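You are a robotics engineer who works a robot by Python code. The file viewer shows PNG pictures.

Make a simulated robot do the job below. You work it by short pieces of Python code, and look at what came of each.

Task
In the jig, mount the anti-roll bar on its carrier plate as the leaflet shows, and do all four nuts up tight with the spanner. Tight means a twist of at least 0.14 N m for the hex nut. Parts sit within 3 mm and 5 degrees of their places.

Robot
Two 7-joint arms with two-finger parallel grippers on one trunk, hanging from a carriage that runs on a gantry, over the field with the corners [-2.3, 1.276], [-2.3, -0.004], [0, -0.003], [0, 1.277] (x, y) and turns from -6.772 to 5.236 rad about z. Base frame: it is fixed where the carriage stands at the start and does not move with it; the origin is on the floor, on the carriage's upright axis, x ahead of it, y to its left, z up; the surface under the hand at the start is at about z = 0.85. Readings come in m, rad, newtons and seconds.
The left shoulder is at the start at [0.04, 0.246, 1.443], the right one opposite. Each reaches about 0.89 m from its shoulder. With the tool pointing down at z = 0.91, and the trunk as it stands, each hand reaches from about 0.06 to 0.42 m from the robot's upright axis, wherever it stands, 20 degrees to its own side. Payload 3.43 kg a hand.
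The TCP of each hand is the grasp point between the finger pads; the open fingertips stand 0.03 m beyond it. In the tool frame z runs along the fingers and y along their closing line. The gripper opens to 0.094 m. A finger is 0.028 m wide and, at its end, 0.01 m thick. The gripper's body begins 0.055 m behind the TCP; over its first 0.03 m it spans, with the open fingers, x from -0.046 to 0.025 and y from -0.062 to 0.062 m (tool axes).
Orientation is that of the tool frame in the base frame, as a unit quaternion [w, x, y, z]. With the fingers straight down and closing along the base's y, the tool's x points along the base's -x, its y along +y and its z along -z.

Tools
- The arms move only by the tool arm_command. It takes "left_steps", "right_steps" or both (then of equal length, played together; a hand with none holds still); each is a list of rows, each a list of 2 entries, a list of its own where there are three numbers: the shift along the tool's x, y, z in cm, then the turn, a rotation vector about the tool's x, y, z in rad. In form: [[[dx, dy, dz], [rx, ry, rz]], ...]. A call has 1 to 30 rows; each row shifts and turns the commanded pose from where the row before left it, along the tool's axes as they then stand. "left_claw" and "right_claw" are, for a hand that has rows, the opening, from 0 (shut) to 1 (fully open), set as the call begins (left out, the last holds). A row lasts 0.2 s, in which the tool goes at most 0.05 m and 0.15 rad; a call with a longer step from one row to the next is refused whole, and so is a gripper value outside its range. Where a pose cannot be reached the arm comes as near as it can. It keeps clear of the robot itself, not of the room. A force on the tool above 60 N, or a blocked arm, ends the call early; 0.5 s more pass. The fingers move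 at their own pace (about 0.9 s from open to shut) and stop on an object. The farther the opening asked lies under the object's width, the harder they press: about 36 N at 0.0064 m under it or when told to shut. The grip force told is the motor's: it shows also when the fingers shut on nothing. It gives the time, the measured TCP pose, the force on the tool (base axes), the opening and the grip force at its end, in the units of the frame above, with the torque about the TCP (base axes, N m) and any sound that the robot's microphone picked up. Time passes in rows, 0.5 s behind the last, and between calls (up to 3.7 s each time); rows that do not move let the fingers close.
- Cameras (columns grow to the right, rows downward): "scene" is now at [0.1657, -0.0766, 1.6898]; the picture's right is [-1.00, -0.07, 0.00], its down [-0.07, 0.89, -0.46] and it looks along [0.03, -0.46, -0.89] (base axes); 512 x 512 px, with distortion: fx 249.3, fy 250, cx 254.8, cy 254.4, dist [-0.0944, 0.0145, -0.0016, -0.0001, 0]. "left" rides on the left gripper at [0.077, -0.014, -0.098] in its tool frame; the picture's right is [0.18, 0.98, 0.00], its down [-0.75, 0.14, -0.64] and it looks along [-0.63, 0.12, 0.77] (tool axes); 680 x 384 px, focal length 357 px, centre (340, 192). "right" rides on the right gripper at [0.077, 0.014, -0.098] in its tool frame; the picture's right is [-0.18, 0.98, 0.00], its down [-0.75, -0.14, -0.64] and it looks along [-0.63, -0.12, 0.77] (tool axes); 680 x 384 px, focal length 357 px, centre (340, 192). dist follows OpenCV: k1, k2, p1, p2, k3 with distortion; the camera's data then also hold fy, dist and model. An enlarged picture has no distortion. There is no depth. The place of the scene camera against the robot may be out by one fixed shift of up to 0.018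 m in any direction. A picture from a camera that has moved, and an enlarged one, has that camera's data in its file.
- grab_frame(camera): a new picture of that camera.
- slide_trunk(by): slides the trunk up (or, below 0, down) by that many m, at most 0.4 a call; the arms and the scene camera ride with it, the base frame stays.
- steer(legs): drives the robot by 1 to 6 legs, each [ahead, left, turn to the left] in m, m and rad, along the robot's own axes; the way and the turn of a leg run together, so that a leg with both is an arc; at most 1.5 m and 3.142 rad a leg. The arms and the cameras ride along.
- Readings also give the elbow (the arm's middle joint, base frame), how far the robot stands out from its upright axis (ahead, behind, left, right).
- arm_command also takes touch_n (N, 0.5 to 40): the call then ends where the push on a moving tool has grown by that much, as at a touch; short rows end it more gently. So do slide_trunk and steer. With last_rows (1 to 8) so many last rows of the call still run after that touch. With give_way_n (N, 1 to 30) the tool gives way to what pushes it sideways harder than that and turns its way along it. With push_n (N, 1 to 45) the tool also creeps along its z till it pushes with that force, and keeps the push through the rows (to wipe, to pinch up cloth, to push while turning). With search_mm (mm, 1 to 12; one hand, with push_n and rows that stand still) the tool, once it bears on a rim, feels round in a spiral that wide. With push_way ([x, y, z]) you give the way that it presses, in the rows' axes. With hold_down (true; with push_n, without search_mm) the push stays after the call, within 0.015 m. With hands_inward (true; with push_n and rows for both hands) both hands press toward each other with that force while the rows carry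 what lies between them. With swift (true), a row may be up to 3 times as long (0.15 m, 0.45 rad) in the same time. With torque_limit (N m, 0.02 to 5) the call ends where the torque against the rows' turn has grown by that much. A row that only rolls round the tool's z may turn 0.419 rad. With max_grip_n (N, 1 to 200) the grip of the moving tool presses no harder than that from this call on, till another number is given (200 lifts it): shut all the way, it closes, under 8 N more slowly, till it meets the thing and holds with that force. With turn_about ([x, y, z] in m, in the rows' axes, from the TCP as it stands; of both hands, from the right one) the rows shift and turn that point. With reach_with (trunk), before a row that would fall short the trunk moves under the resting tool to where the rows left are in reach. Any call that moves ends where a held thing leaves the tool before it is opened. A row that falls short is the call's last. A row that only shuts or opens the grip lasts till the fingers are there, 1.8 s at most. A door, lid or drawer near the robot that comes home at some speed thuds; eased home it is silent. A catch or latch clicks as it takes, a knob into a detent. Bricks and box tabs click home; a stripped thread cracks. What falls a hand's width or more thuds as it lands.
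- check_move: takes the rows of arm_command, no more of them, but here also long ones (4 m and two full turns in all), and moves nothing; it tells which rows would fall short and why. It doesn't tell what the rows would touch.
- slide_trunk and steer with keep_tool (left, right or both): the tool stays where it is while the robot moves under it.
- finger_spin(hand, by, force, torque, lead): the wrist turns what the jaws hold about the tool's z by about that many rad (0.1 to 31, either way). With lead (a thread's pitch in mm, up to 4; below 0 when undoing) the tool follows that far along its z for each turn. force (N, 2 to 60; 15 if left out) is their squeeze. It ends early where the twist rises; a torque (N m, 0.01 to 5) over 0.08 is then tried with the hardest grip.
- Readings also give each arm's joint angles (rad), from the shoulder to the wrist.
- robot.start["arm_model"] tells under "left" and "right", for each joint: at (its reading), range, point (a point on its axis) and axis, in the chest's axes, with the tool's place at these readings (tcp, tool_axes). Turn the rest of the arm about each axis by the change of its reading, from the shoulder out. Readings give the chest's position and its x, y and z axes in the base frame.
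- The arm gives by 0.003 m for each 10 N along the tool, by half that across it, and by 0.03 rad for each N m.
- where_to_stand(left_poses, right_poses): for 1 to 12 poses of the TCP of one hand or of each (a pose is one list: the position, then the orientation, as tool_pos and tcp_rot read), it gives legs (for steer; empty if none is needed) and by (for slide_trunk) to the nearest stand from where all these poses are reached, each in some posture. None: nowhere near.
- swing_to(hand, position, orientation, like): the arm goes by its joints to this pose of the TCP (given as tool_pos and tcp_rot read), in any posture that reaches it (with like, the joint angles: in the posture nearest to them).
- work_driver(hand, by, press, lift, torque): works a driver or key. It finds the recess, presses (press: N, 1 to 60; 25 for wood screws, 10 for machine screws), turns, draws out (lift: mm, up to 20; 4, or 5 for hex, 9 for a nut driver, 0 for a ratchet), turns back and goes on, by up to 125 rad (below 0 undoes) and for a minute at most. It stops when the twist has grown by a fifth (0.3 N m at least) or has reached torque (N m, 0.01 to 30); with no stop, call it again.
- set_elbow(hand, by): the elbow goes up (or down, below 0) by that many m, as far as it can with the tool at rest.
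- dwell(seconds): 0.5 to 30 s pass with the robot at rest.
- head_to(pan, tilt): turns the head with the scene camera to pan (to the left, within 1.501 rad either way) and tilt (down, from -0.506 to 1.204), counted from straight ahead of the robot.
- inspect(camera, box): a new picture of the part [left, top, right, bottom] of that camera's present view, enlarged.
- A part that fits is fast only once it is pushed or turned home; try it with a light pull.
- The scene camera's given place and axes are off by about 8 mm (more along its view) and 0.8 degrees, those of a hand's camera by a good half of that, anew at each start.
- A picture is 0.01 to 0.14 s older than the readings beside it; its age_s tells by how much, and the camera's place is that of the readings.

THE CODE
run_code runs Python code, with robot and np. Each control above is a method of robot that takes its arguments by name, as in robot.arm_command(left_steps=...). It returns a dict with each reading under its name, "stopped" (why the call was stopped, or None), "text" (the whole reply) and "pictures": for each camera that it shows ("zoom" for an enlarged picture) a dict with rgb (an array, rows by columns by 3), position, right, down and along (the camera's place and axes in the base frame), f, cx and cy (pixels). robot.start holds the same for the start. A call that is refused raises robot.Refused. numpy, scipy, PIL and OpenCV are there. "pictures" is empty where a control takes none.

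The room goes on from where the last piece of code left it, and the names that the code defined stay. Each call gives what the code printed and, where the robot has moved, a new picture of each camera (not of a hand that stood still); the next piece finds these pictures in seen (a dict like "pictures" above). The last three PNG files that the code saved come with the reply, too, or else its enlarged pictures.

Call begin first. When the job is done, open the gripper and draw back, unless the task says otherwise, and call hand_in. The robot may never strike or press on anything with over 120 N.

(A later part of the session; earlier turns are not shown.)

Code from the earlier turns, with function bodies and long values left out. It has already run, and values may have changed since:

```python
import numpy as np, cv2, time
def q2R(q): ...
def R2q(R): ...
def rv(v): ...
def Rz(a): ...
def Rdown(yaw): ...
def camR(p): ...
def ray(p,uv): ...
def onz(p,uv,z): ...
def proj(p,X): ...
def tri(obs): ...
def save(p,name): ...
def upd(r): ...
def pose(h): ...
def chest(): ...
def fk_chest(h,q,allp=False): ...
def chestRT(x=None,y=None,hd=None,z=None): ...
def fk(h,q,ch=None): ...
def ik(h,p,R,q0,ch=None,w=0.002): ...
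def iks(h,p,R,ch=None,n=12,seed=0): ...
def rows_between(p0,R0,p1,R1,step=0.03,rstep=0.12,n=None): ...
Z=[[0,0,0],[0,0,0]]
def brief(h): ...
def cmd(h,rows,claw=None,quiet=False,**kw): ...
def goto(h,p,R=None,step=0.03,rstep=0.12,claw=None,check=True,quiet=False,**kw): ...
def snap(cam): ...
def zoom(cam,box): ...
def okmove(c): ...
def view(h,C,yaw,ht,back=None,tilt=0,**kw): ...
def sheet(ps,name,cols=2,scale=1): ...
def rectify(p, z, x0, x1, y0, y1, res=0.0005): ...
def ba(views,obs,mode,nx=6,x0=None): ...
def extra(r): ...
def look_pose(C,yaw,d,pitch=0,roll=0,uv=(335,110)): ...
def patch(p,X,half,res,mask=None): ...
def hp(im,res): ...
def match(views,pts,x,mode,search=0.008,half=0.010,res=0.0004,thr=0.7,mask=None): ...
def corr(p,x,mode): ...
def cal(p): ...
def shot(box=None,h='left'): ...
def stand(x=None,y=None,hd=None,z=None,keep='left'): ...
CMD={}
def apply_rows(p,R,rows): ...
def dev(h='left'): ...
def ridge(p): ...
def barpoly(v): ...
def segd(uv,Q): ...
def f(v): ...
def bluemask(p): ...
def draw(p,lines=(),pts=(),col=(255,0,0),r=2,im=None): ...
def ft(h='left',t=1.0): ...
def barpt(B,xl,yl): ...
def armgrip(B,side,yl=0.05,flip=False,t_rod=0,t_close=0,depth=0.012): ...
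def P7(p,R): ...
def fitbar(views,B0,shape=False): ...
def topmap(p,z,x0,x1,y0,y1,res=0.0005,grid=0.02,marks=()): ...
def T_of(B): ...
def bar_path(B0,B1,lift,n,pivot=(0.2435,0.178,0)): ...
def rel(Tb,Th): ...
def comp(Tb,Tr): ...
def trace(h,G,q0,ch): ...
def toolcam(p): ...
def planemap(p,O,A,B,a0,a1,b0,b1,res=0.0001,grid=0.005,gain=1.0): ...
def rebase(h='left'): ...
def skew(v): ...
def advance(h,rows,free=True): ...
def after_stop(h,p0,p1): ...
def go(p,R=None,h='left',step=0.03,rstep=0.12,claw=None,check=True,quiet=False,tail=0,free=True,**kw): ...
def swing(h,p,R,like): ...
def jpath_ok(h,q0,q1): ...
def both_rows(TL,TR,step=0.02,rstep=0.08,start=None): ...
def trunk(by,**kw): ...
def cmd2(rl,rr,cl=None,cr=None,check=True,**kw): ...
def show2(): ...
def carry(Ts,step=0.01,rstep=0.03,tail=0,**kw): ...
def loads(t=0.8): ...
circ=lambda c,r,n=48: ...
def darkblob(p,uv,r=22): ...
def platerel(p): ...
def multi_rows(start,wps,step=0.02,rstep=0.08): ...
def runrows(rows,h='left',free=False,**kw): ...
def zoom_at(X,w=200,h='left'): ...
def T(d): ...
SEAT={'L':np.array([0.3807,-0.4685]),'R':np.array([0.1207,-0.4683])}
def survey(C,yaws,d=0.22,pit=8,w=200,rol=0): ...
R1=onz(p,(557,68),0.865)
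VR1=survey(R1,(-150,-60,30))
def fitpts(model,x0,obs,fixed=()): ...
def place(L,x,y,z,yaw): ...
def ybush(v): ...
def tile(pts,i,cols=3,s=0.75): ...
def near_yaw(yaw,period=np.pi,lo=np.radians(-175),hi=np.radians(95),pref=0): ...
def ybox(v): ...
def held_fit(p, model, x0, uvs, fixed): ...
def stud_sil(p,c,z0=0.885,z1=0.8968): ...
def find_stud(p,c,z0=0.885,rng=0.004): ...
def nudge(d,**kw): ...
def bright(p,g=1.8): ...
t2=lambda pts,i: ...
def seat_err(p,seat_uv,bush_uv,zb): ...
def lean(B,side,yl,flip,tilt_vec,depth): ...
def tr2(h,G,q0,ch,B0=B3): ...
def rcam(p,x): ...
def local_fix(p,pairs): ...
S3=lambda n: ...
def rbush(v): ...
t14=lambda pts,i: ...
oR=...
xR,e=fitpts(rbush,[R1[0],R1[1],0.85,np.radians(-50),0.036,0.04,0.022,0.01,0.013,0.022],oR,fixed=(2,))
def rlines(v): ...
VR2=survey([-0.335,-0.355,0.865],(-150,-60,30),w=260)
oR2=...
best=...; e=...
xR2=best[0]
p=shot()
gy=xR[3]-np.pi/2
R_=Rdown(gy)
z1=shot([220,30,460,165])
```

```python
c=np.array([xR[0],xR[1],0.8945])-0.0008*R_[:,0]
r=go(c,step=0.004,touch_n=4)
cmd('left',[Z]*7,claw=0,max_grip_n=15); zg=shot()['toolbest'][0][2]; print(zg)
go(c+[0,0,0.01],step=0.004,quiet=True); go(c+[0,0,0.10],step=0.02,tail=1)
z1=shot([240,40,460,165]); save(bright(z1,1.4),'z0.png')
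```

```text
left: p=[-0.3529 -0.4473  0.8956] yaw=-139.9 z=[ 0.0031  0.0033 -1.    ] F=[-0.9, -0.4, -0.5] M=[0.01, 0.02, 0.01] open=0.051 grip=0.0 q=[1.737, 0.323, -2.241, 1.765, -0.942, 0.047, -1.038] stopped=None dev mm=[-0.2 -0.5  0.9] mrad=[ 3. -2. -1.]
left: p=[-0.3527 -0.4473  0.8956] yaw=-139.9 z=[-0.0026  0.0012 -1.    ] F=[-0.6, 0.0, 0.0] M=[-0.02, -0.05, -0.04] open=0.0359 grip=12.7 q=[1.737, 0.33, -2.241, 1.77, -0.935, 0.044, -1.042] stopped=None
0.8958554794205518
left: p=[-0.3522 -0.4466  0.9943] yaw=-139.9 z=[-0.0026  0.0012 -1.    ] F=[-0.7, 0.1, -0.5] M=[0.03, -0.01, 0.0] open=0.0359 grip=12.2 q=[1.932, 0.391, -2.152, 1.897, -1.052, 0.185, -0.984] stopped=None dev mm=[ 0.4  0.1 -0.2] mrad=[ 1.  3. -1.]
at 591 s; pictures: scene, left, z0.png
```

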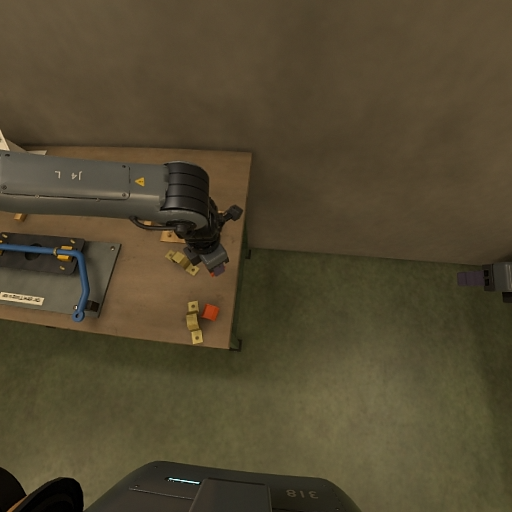

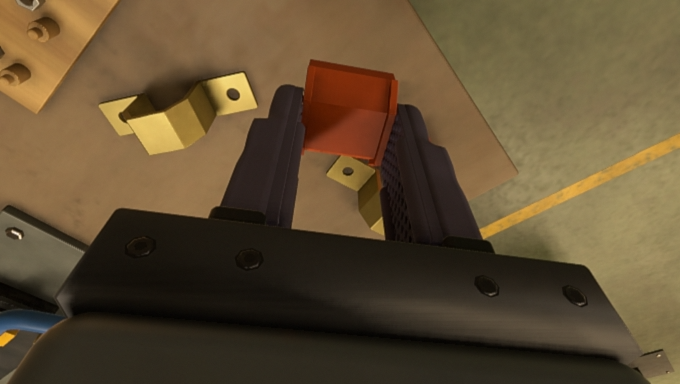

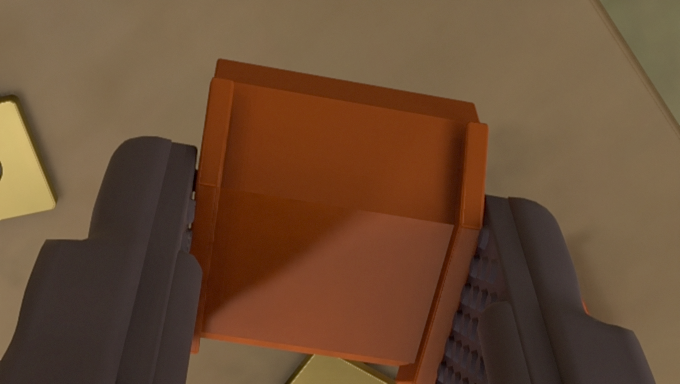

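```python
hr,e=held_fit(z1,rbush,np.r_[0,0,-0.0455,np.pi/2,xR[4:]],[(218,59),(475,103),(211,78),(487,124),(198,183),(483,229)],fixed=(2,4,5,6,7,8,9)); print(hr,np.degrees(hr[3]),e)
def to_jig(xs=-0.0):
    stand(x=xs,y=0,hd=-90,z=1.31,keep=None); rebase('left'); rebase('right')
go([-0.25,-0.46,1.02],Rdown(np.radians(-90)),step=0.03,quiet=True)
to_jig()
off=(Rz(-np.pi/2)@[hr[0],hr[1],0])[:2]; tgt=SEAT['L']-off; Rs=Rdown(-np.pi/2)
go([tgt[0],tgt[1],1.0],Rs,step=0.03,quiet=True)
go([tgt[0],tgt[1],0.975],Rs,step=0.01,quiet=True)
go([tgt[0],tgt[1],0.9635],Rs,step=0.004,tail=2)
z3=shot([275,20,435,110]); save(cv2.resize(bright(z3,1.4),None,fx=1.5,fy=1.5,interpolation=cv2.INTER_CUBIC),'z0.png'); print(z3['toolbest'][0])
```

```text
[-0.0002 -0.0007 -0.0455  1.5821  0.0363  0.0406  0.0215  0.0094  0.0126  0.0211] 90.6472886688454 0.6034585846804075
stand [0.0003, 0.005, -1.564] [-0.0007, 0.0048, 1.3083]
left: p=[ 0.3804 -0.469   0.9634] yaw=-90.2 z=[ 0.0014  0.0042 -1.    ] F=[0.7, 0.4, 0.0] M=[0.01, 0.02, 0.01] open=0.0359 grip=12.2 q=[1.836, 0.965, -2.206, 1.717, -1.143, 0.089, -0.857] stopped=None dev mm=[-0.7 -0.2 -0.1] mrad=[ 3. -1. -2.]
[ 0.3811 -0.4695  0.9636]
at 601 s; pictures: scene, right, left, z0.png
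```

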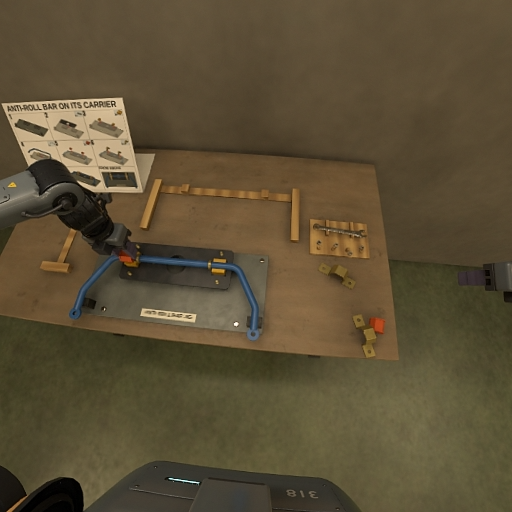

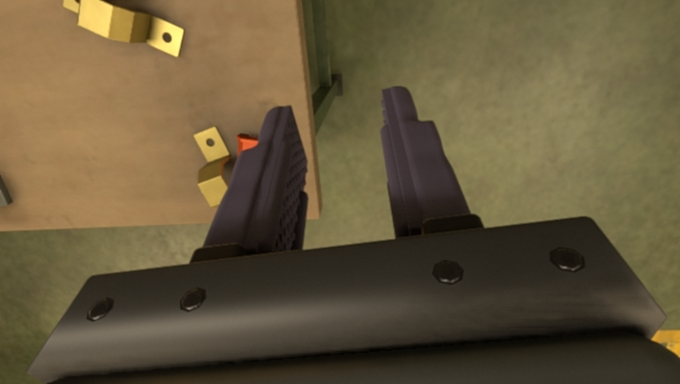

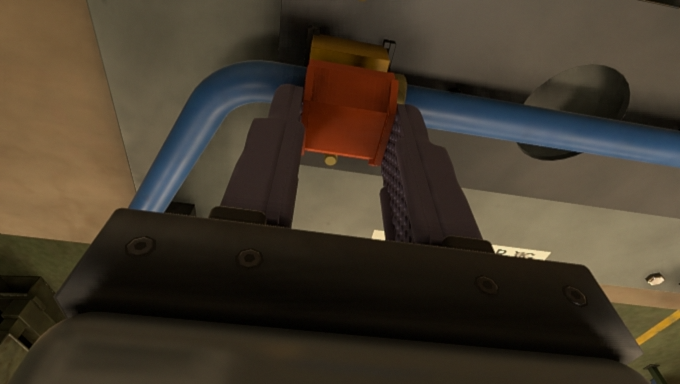

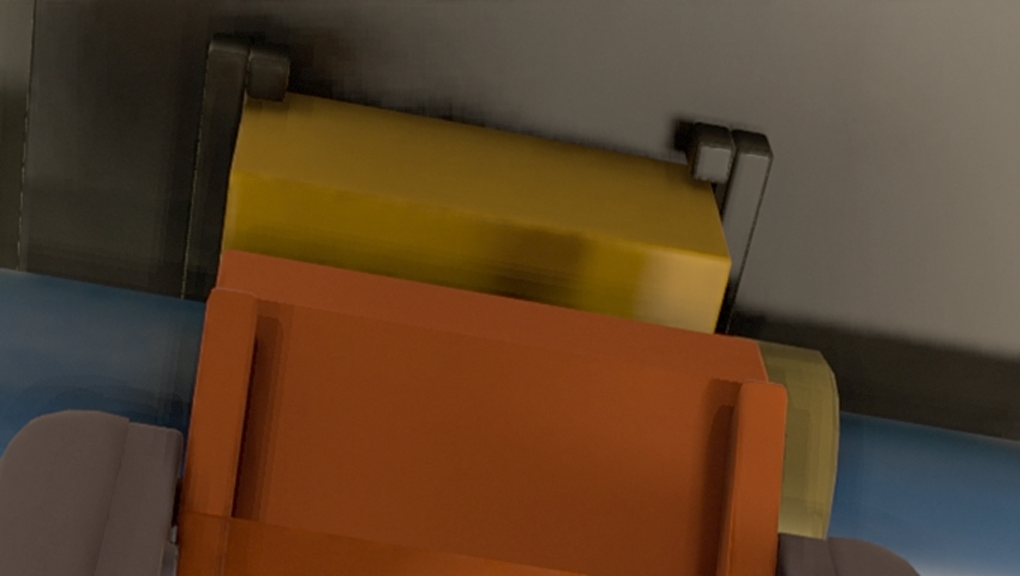

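```python
def pair_err(p,lo_uv,zlo,up_uv,zb,s=1.5):
    a=[onz(p,np.array(uv)/s,zlo) for uv in lo_uv]; b=[onz(p,np.array(uv)/s,p['toolbest'][0][2]-zb) for uv in up_uv]
    ang=np.arctan2(*(a[0]-a[1])[[1,0]])-np.arctan2(*(b[0]-b[1])[[1,0]])
    print('lo',a,np.linalg.norm(a[0]-a[1]).round(4),'up',b,np.linalg.norm(b[0]-b[1]).round(4),'ang',np.degrees(ang))
    return (a[0]+a[1])/2-(b[0]+b[1])/2,ang
e_,ang=pair_err(z3,[(230,170),(731,260)],0.904,[(225,250),(757,339)],0.0455); print(e_)
p0,R0=CMD['left']
go(p0+[e_[0],e_[1],-0.003],Rz(ang*0.7)@R0,step=0.002,free=False,tail=1)
nudge([0,0,-0.016],step=0.001,touch_n=3)
z3=shot([275,20,435,110]); save(cv2.resize(bright(z3,1.4),None,fx=1.5,fy=1.5,interpolation=cv2.INTER_CUBIC),'z0.png'); print(z3['toolbest'][0])
```

```text
lo [array([ 0.3995, -0.4898,  0.904 ]), array([ 0.3633, -0.4899,  0.904 ])] 0.0362 up [array([ 0.3988, -0.4896,  0.9181]), array([ 0.3629, -0.49  ,  0.9181])] 0.0359 ang -0.4829275335607801
[ 0.0005 -0.0001 -0.0141]
left: p=[ 0.3816 -0.4701  0.9597] yaw=-90.2 z=[ 0.0014  0.0042 -1.    ] F=[0.0, -0.4, -0.3] M=[0.03, -0.02, 0.03] open=0.0359 grip=12.4 q=[1.829, 0.965, -2.206, 1.712, -1.138, 0.087, -0.86] stopped=None dev mm=[-0.  -1.2 -0.8] mrad=[ 3. -1.  4.]
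   note: stopped in row 15 (left hand): the force on the tool changed by as much as was asked; the commanded pose now lies on the row's line, as far along as the tool got
left: p=[ 0.3814 -0.4696  0.9498] yaw=-90.2 z=[ 0.0014  0.0014 -1.    ] F=[-0.1, 0.0, 0.7] M=[-0.02, 0.02, 0.02] open=0.0359 grip=12.2 q=[1.803, 0.958, -2.208, 1.696, -1.117, 0.079, -0.866] stopped=stopped in row 15 (left hand): the force on the tool changed by as much as was asked; the commanded pose now lies on the row's line, as far along as the tool got dev mm=[-0.2 -0.7  0. ] mrad=[ 0. -1.  4.]
[ 0.3815 -0.4695  0.95  ]
at 605 s; pictures: scene, left, z0.png
```

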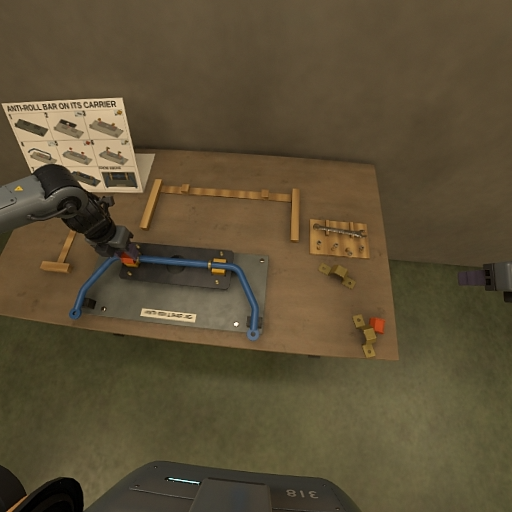

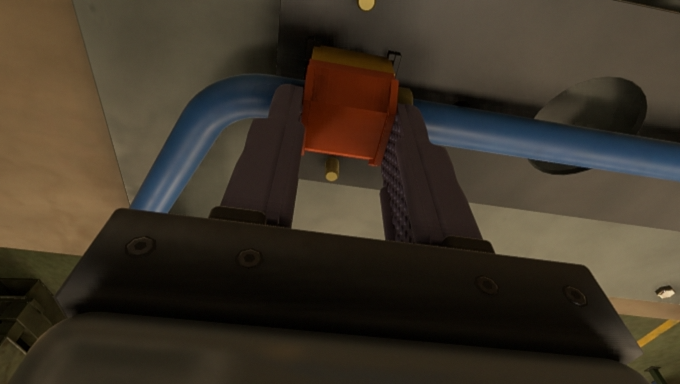

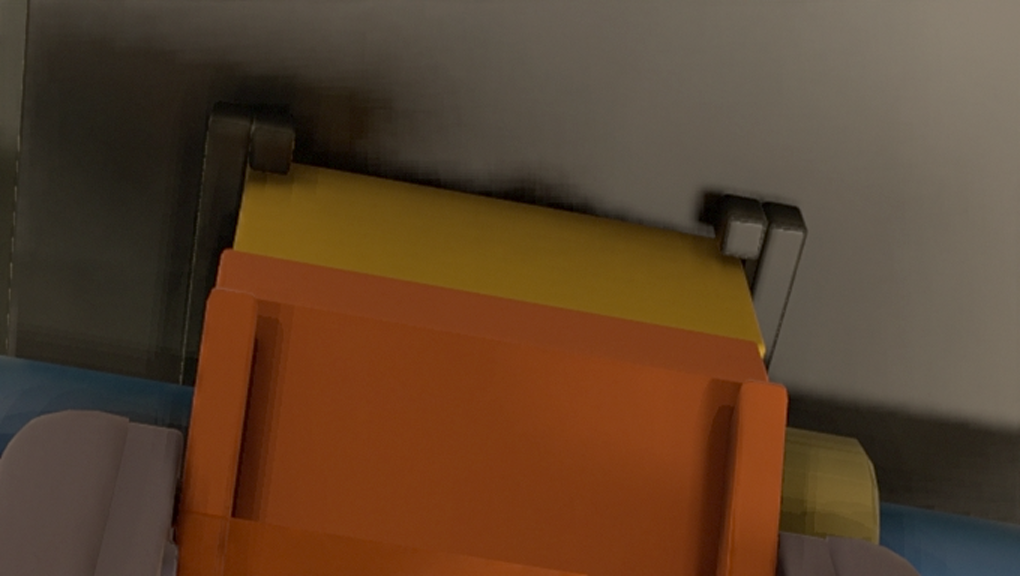

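```python
nudge([-0.0008,0,0.0002],step=0.0005,tail=2)
cmd('left',[Z]*3,claw=0.5,max_grip_n=200)
a=bright(shot([275,20,435,110]),1.4)
nudge([0,0,0.05],step=0.01,quiet=True)
go([0.25,-0.42,1.03],Rdown(np.radians(-60)),step=0.03,quiet=True)
stand(x=-0.50,y=0,hd=-90,z=1.31,keep=None); rebase('left'); rebase('right')
gy=xR2[3]-np.pi/2; R_=Rdown(gy); c=np.array([xR2[0],xR2[1],0.8945])-0.005*R_[:,0]; print(np.degrees(gy),c)
go(c+[0,0,0.09],R_,step=0.03,claw=0.5,quiet=True)
go(c+[0,0,0.04],R_,step=0.015,tail=1)
z1=shot([220,10,460,145]); sheet([a,draw(z1,rlines(xR2))],'z0.png')
```

```text
left: p=[ 0.3803 -0.4694  0.9489] yaw=-90.2 z=[ 0.0014  0.0042 -1.    ] F=[-0.3, 0.0, 0.3] M=[-0.01, 0.0, 0.02] open=0.0359 grip=12.0 q=[1.803, 0.956, -2.206, 1.698, -1.117, 0.079, -0.862] stopped=None dev mm=[-0.5 -0.5 -1.1] mrad=[ 3. -1.  4.]
left: p=[ 0.3802 -0.4692  0.9489] yaw=-90.2 z=[ 0.0028 -0.0057 -1.    ] F=[1.0, 1.1, 0.4] M=[0.0, 0.04, 0.0] open=0.0469 grip=0.1 q=[1.803, 0.962, -2.206, 1.707, -1.112, 0.066, -0.86] stopped=None
stand [-0.5007, -0.0006, -1.57] [-0.5021, 0.0001, 1.3076]
-11.235039076776493 [-0.3434 -0.3465  0.8945]
left: p=[-0.3452 -0.3465  0.9336] yaw=-11.4 z=[ 0.0018 -0.0022 -1.    ] F=[0.4, 0.6, 0.2] M=[-0.01, 0.01, 0.02] open=0.0469 grip=0.0 q=[1.648, 0.613, -2.035, 2.173, -1.185, -0.183, 1.311] stopped=None dev mm=[-1.2  0.  -0.6] mrad=[-1. -2. -2.]
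at 617 s; pictures: scene, right, left, z0.png
```

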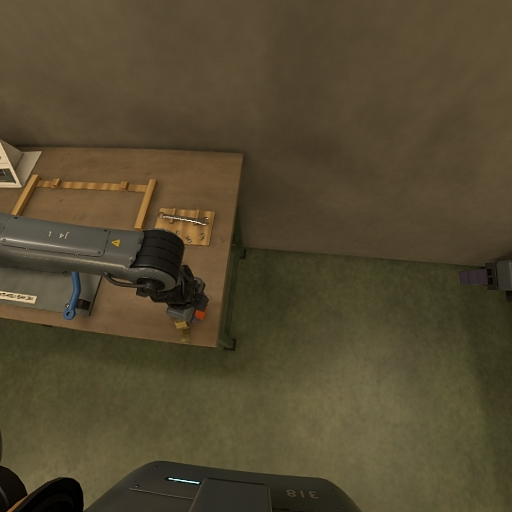

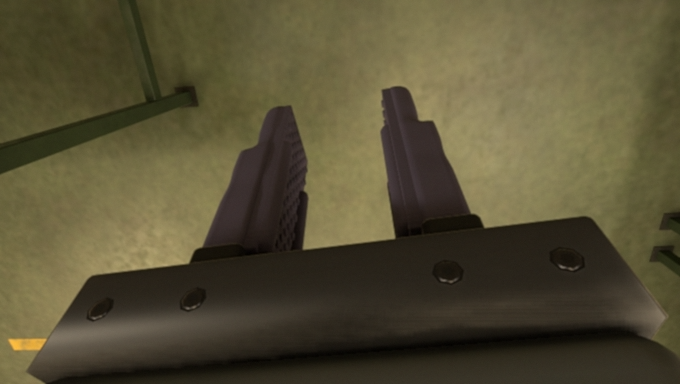

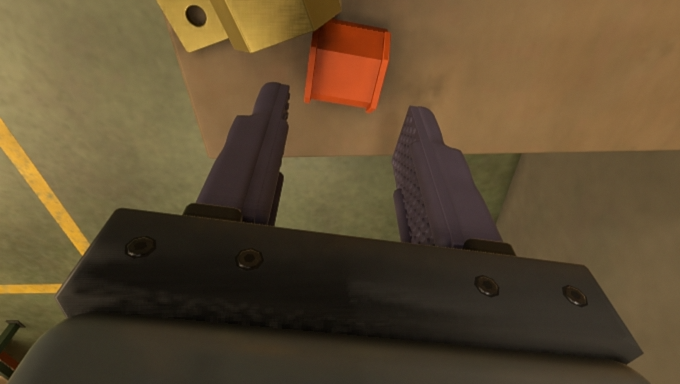

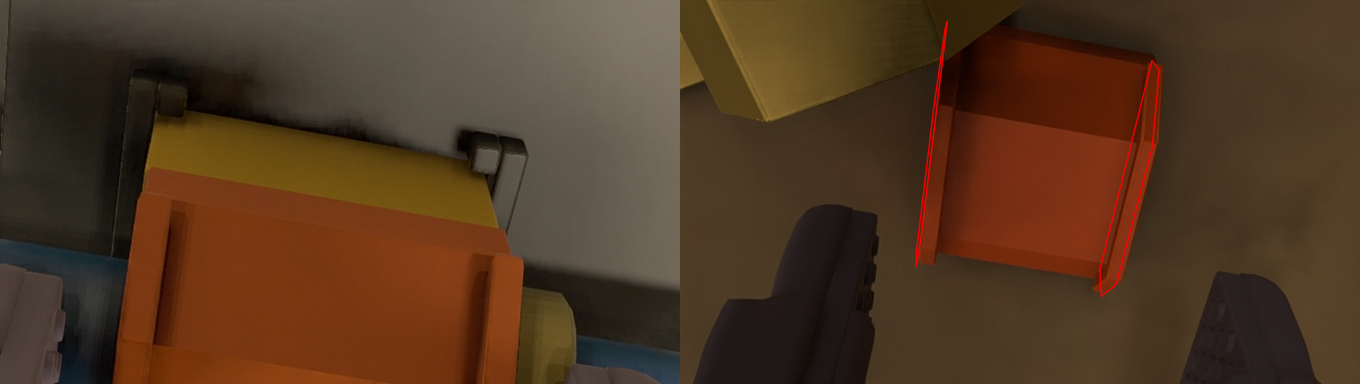

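```python
t,R=z1['toolbest']
for uv in((86,121),(262,62)): print(R.T@(onz(z1,uv,0.895)-t))
r=go(c,step=0.003,touch_n=2.5)
if not r['stopped']:
    cmd('left',[Z]*7,claw=0,max_grip_n=15); zg=shot()['toolbest'][0][2]; print(zg)
    go(c+[-0.004,0,0.008],step=0.003,quiet=True); go(c+[-0.008,0,0.05],step=0.008,quiet=True); go(c+[0,-0.02,0.11],step=0.02,tail=1)
z1=shot([240,25,460,150]); save(bright(z1,1.4),'z0.png')
```

```text
[ 0.021  -0.0411  0.0387]
[ 0.0331 -0.018   0.0388]
left: p=[-0.3458 -0.3452  0.8946] yaw=-11.4 z=[ 0.0018 -0.0022 -1.    ] F=[-0.4, -0.1, 0.7] M=[0.0, -0.01, -0.03] open=0.0469 grip=0.0 q=[1.56, 0.593, -2.068, 2.103, -1.133, -0.258, 1.255] stopped=None dev mm=[-1.7  0.9  0.1] mrad=[-1. -2. -2.]
left: p=[-0.3458 -0.3452  0.8946] yaw=-11.4 z=[ 0.0018 -0.0022 -1.    ] F=[0.7, 0.7, 0.6] M=[0.0, -0.02, 0.0] open=0.0358 grip=13.7 q=[1.56, 0.593, -2.068, 2.103, -1.133, -0.258, 1.257] stopped=None
0.8954825206504681
left: p=[-0.3447 -0.3671  1.0052] yaw=-11.4 z=[ 0.0002  0.002  -1.    ] F=[1.2, -0.1, 0.0] M=[0.0, 0.02, 0.02] open=0.0358 grip=13.3 q=[1.819, 0.634, -1.993, 2.201, -1.232, 0.01, 1.326] stopped=None dev mm=[-1.  -0.5  0.6] mrad=[ 3. -0. -1.]
at 626 s; pictures: scene, left, z0.png
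```

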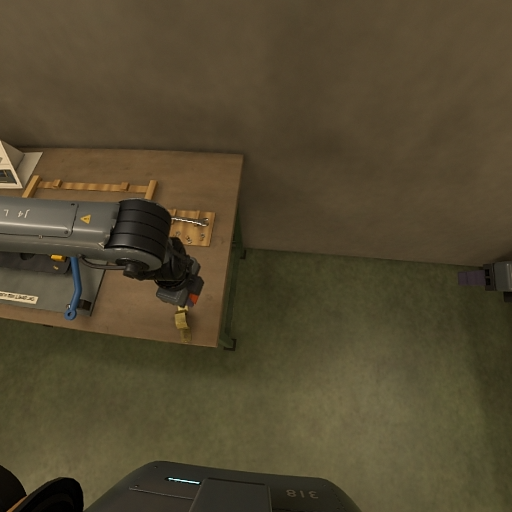

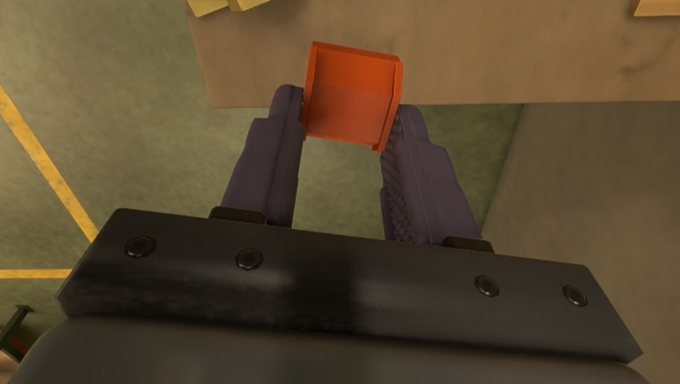

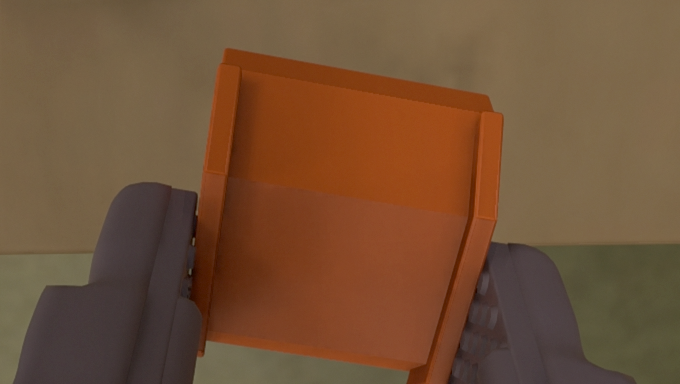

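```python
hr,e=held_fit(z1,rbush,np.r_[0.006,0,-0.045,np.pi/2,xR[4:]],[(226,48),(488,96),(219,63),(503,113),(203,171),(497,220)],fixed=(2,4,5,6,7,8,9)); print(hr,np.degrees(hr[3]),e)
go([-0.30,-0.46,1.02],Rdown(np.radians(-90)),step=0.03,quiet=True)
to_jig(-0.05)
off=(Rz(-np.pi/2)@[hr[0],hr[1],0])[:2]; tgt=SEAT['R']-off; Rs=Rdown(-np.pi/2-np.radians(0.3))
go([tgt[0],tgt[1],1.0],Rs,step=0.03,quiet=True)
go([tgt[0],tgt[1],0.975],Rs,step=0.01,quiet=True)
go([tgt[0],tgt[1],0.963],Rs,step=0.004,tail=2)
z3=shot([278,5,438,95]); save(cv2.resize(bright(z3,1.4),None,fx=1.5,fy=1.5,interpolation=cv2.INTER_CUBIC),'z0.png'); print(z3['toolbest'][0])
```

```text
[ 0.0076 -0.0004 -0.045   1.5782  0.0363  0.0406  0.0215  0.0094  0.0126  0.0211] 90.4217852007285 0.5034756617163594
stand [-0.0469, 0.0022, -1.556] [-0.0447, 0.0042, 1.3106]
left: p=[ 0.1213 -0.4609  0.9636] yaw=-90.5 z=[-0.0028  0.     -1.    ] F=[0.2, 0.5, -0.8] M=[0.01, 0.01, 0.0] open=0.0358 grip=13.9 q=[1.785, 0.503, -2.138, 1.806, -1.079, 0.08, -0.319] stopped=None dev mm=[ 0.1 -0.2  0.4] mrad=[ 0.  2. -2.]
[ 0.1221 -0.4614  0.9631]
at 635 s; pictures: scene, right, left, z0.png
```

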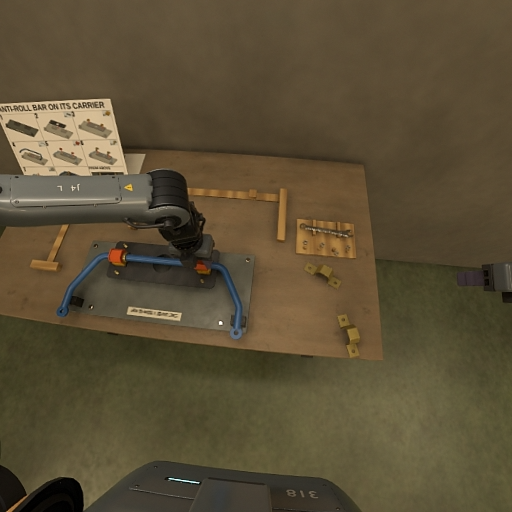

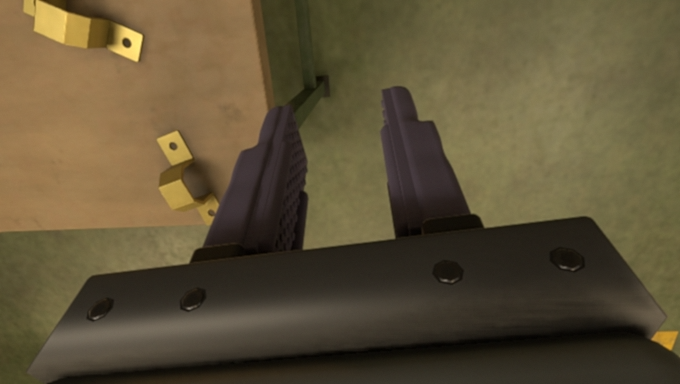

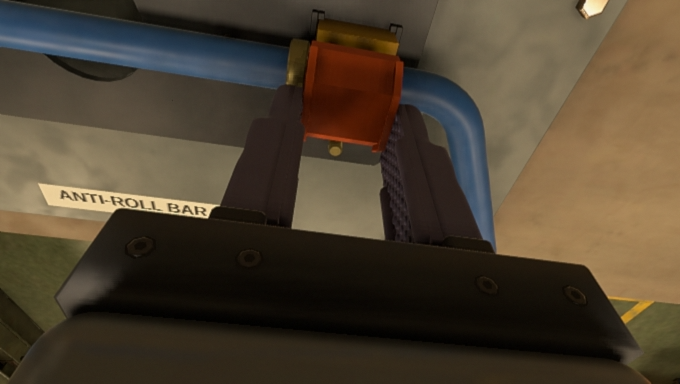

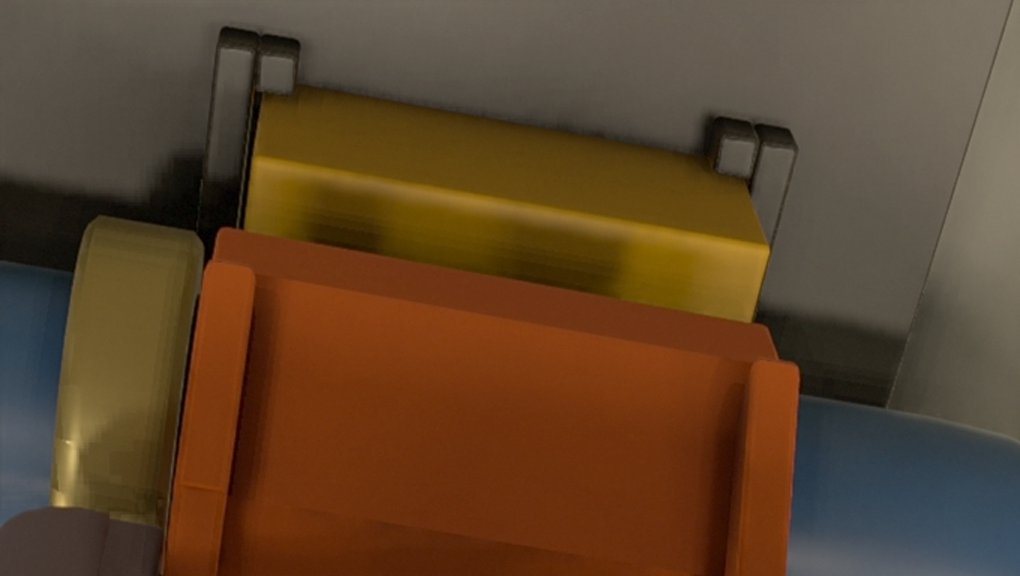

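```python
e_,ang=pair_err(z3,[(253,154),(770,246)],0.904,[(219,227),(767,325)],0.045); print(e_)
p0,R0=CMD['left']
go(p0+[e_[0]+0.0003,e_[1],0],Rz(ang*0.7)@R0,step=0.002,free=False,tail=1)
nudge([0,0,-0.018],step=0.001,touch_n=3)
z3=shot([278,5,438,95]); save(cv2.resize(bright(z3,1.4),None,fx=1.5,fy=1.5,interpolation=cv2.INTER_CUBIC),'z0.png'); print(z3['toolbest'][0])
```

```text
lo [array([ 0.1381, -0.49  ,  0.904 ]), array([ 0.102 , -0.4901,  0.904 ])] 0.0362 up [array([ 0.1395, -0.4895,  0.9181]), array([ 0.1037, -0.4894,  0.9181])] 0.0358 ang 0.25192827341618146
[-0.0016 -0.0006 -0.0141]
left: p=[ 0.1217 -0.4605  0.9631] yaw=-89.9 z=[ 0. -0. -1.] F=[0.4, -0.3, -0.3] M=[0.01, 0.02, 0.03] open=0.0358 grip=13.4 q=[1.785, 0.503, -2.136, 1.806, -1.08, 0.08, -0.309] stopped=None dev mm=[ 1.8  0.9 -0.1] mrad=[ 0. -1.  4.]
   note: stopped in row 15 (left hand): the force on the tool changed by as much as was asked; the commanded pose now lies on the row's line, as far along as the tool got
left: p=[ 0.1203 -0.4626  0.9503] yaw=-90.0 z=[ 0.0014 -0.0042 -1.    ] F=[-0.5, -1.9, -0.6] M=[-0.11, -0.03, 0.02] open=0.0358 grip=13.3 q=[1.761, 0.489, -2.155, 1.789, -1.052, 0.059, -0.312] stopped=stopped in row 15 (left hand): the force on the tool changed by as much as was asked; the commanded pose now lies on the row's line, as far along as the tool got dev mm=[ 0.4 -1.2  0. ] mrad=[-4. -2.  3.]
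[ 0.1206 -0.4623  0.9501]
at 639 s; pictures: scene, left, z0.png
```

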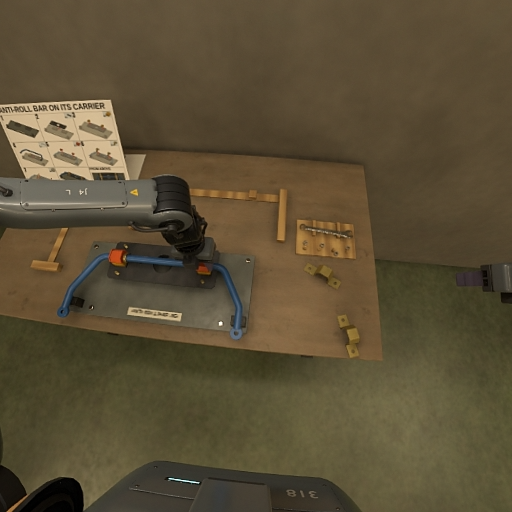

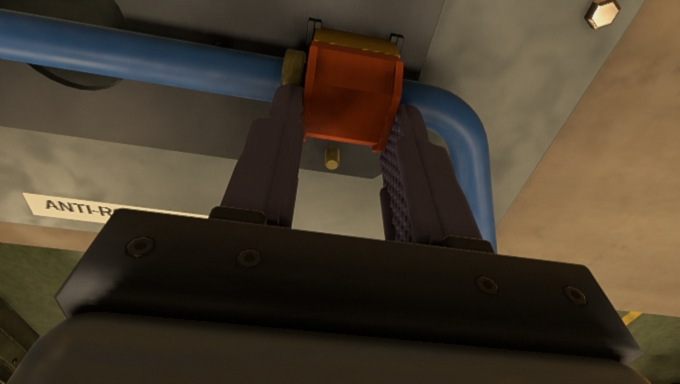

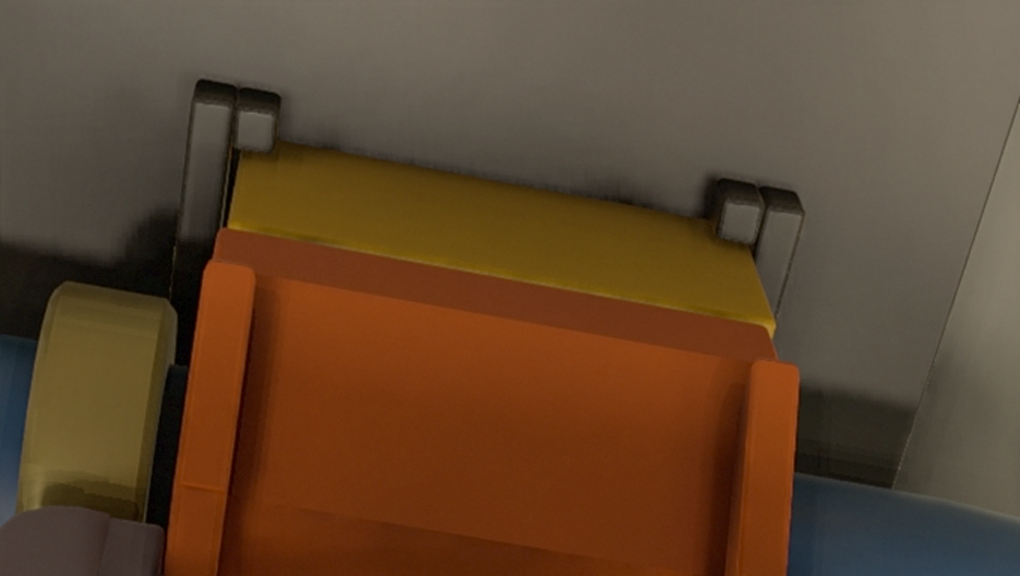

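```python
cmd('left',[Z]*3,claw=0.5,max_grip_n=200)
a=bright(shot([278,5,438,95]),1.4)
nudge([0,0,0.05],step=0.01,quiet=True)
go([0.15,-0.45,1.03],Rdown(np.radians(-70)),step=0.03,claw=1,quiet=True)
stand(x=-0.43,y=0,hd=-90,z=1.31,keep=None); rebase('left'); rebase('right')
VC1=survey([-0.228,-0.492,0.865],(-165,-70,20),d=0.24,w=280)
VC2=survey([-0.3007,-0.3188,0.865],(10,-80,-170),d=0.24,w=280)
sheet([bright(p,1.2) for p in VC1+VC2],'z0.png',cols=2); save(a,'z1.png')
```

```text
left: p=[ 0.1209 -0.4599  0.9512] yaw=-90.0 z=[ 0.0014 -0.0042 -1.    ] F=[0.2, 0.0, 0.2] M=[0.0, -0.05, -0.02] open=0.0469 grip=0.0 q=[1.761, 0.489, -2.155, 1.789, -1.052, 0.059, -0.312] stopped=None
stand [-0.4301, 0.0032, -1.575] [-0.4307, 0.0013, 1.3139]
at 662 s; pictures: scene, right, left, z0.png, z1.png
```

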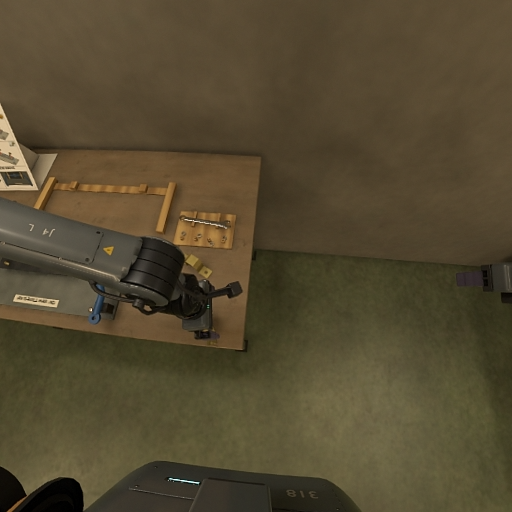

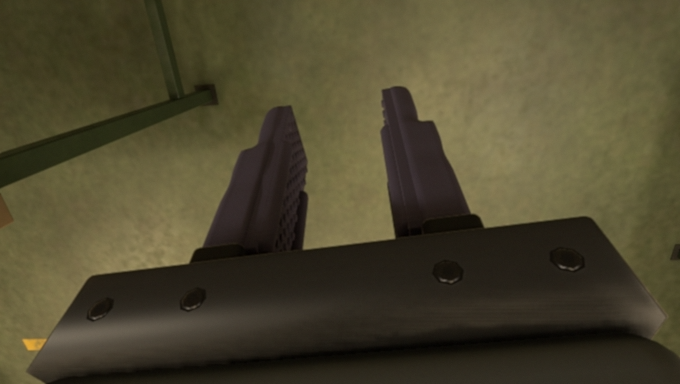

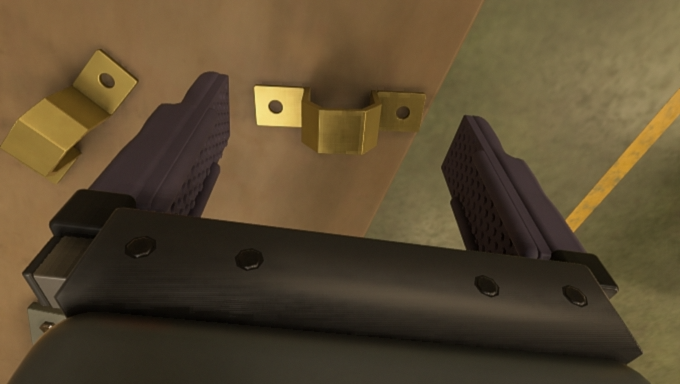

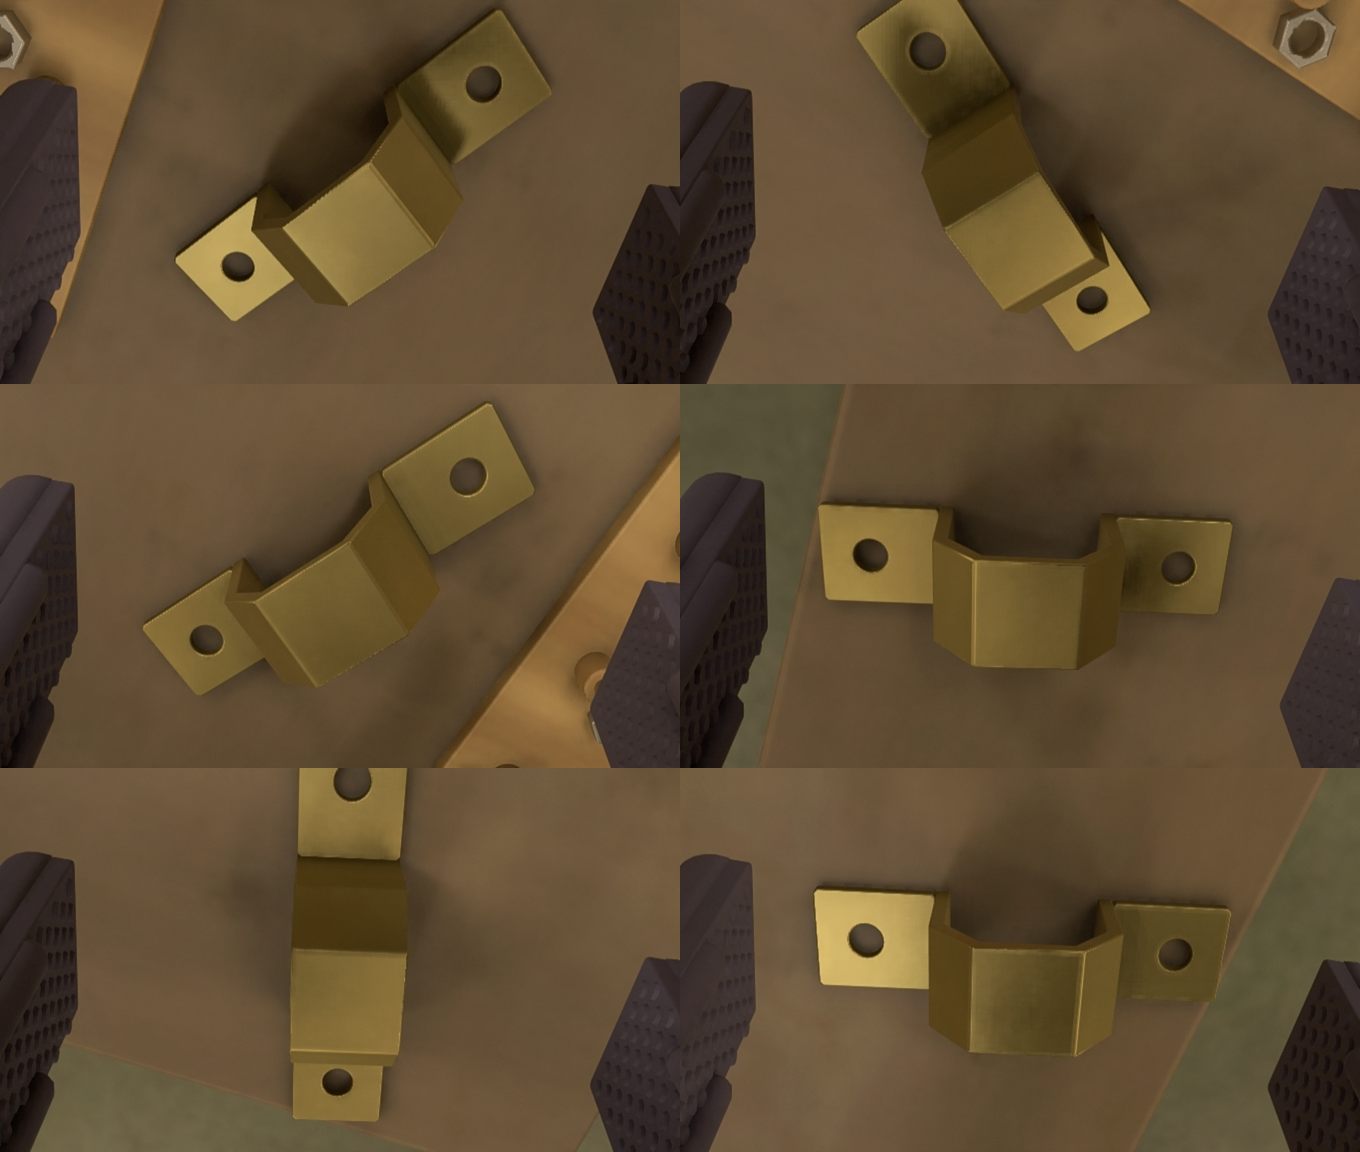

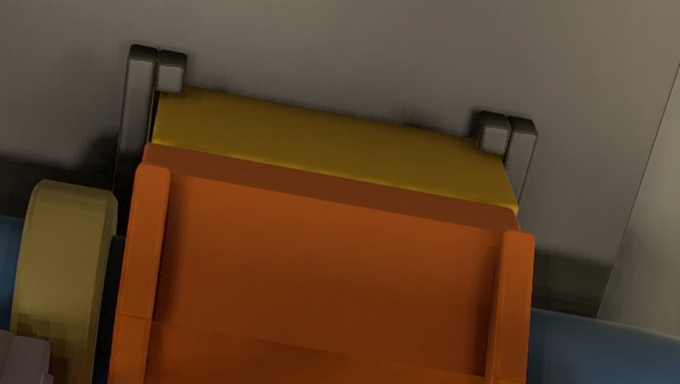

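```python
def clamp(v): # x,y,z0,yaw (long axis), hole, half length, width, t, wall half, wall h, top half, H
    hs,Lh,W,t,wh,hh,th,H=v[4:12]; pts=[]
    for sx in(-1,1):
        pts.append([sx*hs,0,t])
        for sy in(-1,1): pts+=[[sx*Lh,sy*W/2,t],[sx*wh,sy*W/2,t],[sx*wh,sy*W/2,hh],[sx*th,sy*W/2,H]]
    return place(pts,*v[:4])
def clines(v):
    hs,Lh,W,t,wh,hh,th,H=v[4:12]; prof=[(-Lh,t),(-wh,t),(-wh,hh),(-th,H),(th,H),(wh,hh),(wh,t),(Lh,t)]
    return [place([[a,sy*W/2,z] for a,z in prof],*v[:4]) for sy in(-1,1)]+[place(circ([sx*hs,0,t],0.0047,20),*v[:4]) for sx in(-1,1)]
oC2=[(VC2[0],t2([(870,555),(1178,567),(818,506),(827,599),(1233,522),(1218,614),(973,559),(1085,565),(1077,669),(973,666),(933,644),(1116,648),(933,540),(1123,548)],3)),
     (VC2[1],t2([(352,781),(337,1082),(293,1119),(379,1121),(292,950),(406,953),(399,1053),(291,1051),(298,856),(400,859)],4)),
     (VC2[2],t2([(866,940),(1175,954),(813,889),(821,984),(1232,909),(1215,1000),(971,948),(1084,952),(1076,1056),(970,1052),(929,1026),(1114,1035)],5))]
xC2,e=fitpts(clamp,[-0.3007,-0.3188,0.85,np.radians(107.5),0.044,0.058,0.027,0.003,0.024,0.032,0.0135,0.044],oC2,fixed=(2,)); print(xC2,np.degrees(xC2[3]),e)
oC1=[(VC1[0],t2([(483,84),(238,266),(499,9),(552,92),(175,259),(234,322),(284,229),(371,163),(434,245),(348,305)],0)),
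     (VC1[1],t2([(927,50),(1092,299),(856,35),(1150,311),(1078,351),(945,229),(1039,175),(1096,259),(1005,310)],1)),
     (VC1[2],t2([(468,477),(207,639),(490,403),(536,493),(142,628),(198,696),(257,602),(351,541),(407,635),(317,687)],2))]
xC1,e=fitpts(clamp,np.r_[-0.228,-0.492,0.85,np.radians(150),xC2[4:]],oC1,fixed=(2,)); print(xC1,np.degrees(xC1[3]),e)
sheet([draw(VC2[0],clines(xC2)),draw(VC2[1],clines(xC2)),draw(VC1[0],clines(xC1)),draw(VC1[2],clines(xC1))],'z0.png')
```

```text
[-0.3008 -0.3192  0.85    1.8757  0.0442  0.0583  0.0278  0.0032  0.0246  0.0294  0.0134  0.0438] 107.46843034360907 1.0548492773927935
[-0.2287 -0.4894  0.85    2.6627  0.0442  0.0579  0.0271  0.0036 -0.0741 -0.1779  0.0135  0.0439] 152.56028320136227 0.7943065705965294
at 662 s; pictures: z0.png
```

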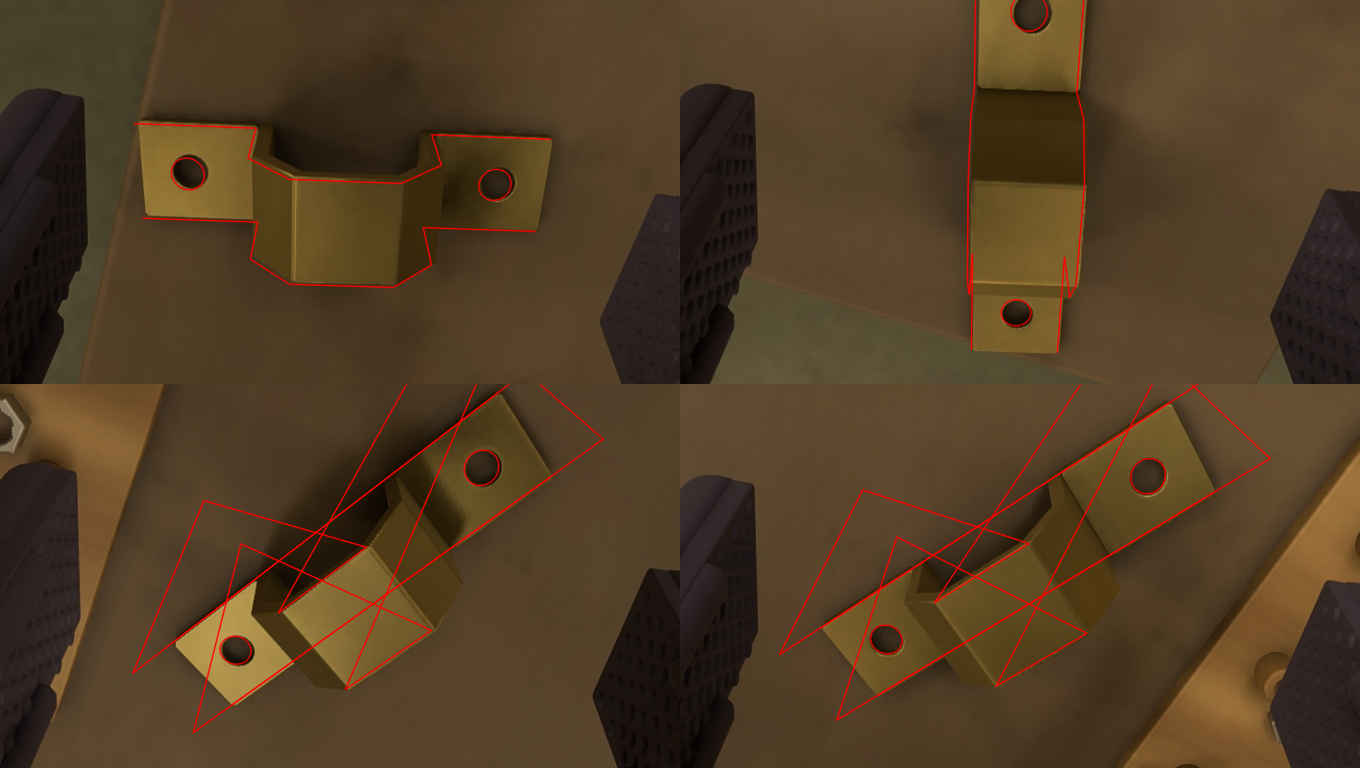

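```python
CS=np.array([0.044,0.058,0.0272,0.003,0.0246,0.030,0.0134,0.0437]); xC1[4:]=CS; xC2[4:]=CS
def pick_clamp(xC,gy):
    R_=Rdown(gy); c=np.array([xC[0],xC[1],0.897])
    go(c+[0,0,0.09],R_,step=0.03,claw=0.68,quiet=True)
    go(c+[0,0,0.04],R_,step=0.015,tail=1)
    return c,shot([200,0,500,170])
go([-0.30,-0.35,1.0],Rdown(np.radians(-80)),step=0.03,quiet=True)
c,z1=pick_clamp(xC2,xC2[3]-np.pi/2); save(draw(z1,clines(xC2)),'z0.png')
```

```text
left: p=[-0.3014 -0.3184  0.9371] yaw=17.5 z=[ 0.0026 -0.0037 -1.    ] F=[-0.1, -0.6, -0.6] M=[0.0, 0.0, -0.01] open=0.0638 grip=0.1 q=[1.639, 0.506, -2.066, 2.211, -1.161, -0.222, 1.951] stopped=None dev mm=[-0.5  0.7  0.1] mrad=[-3. -2.  0.]
at 670 s; pictures: scene, left, z0.png
```

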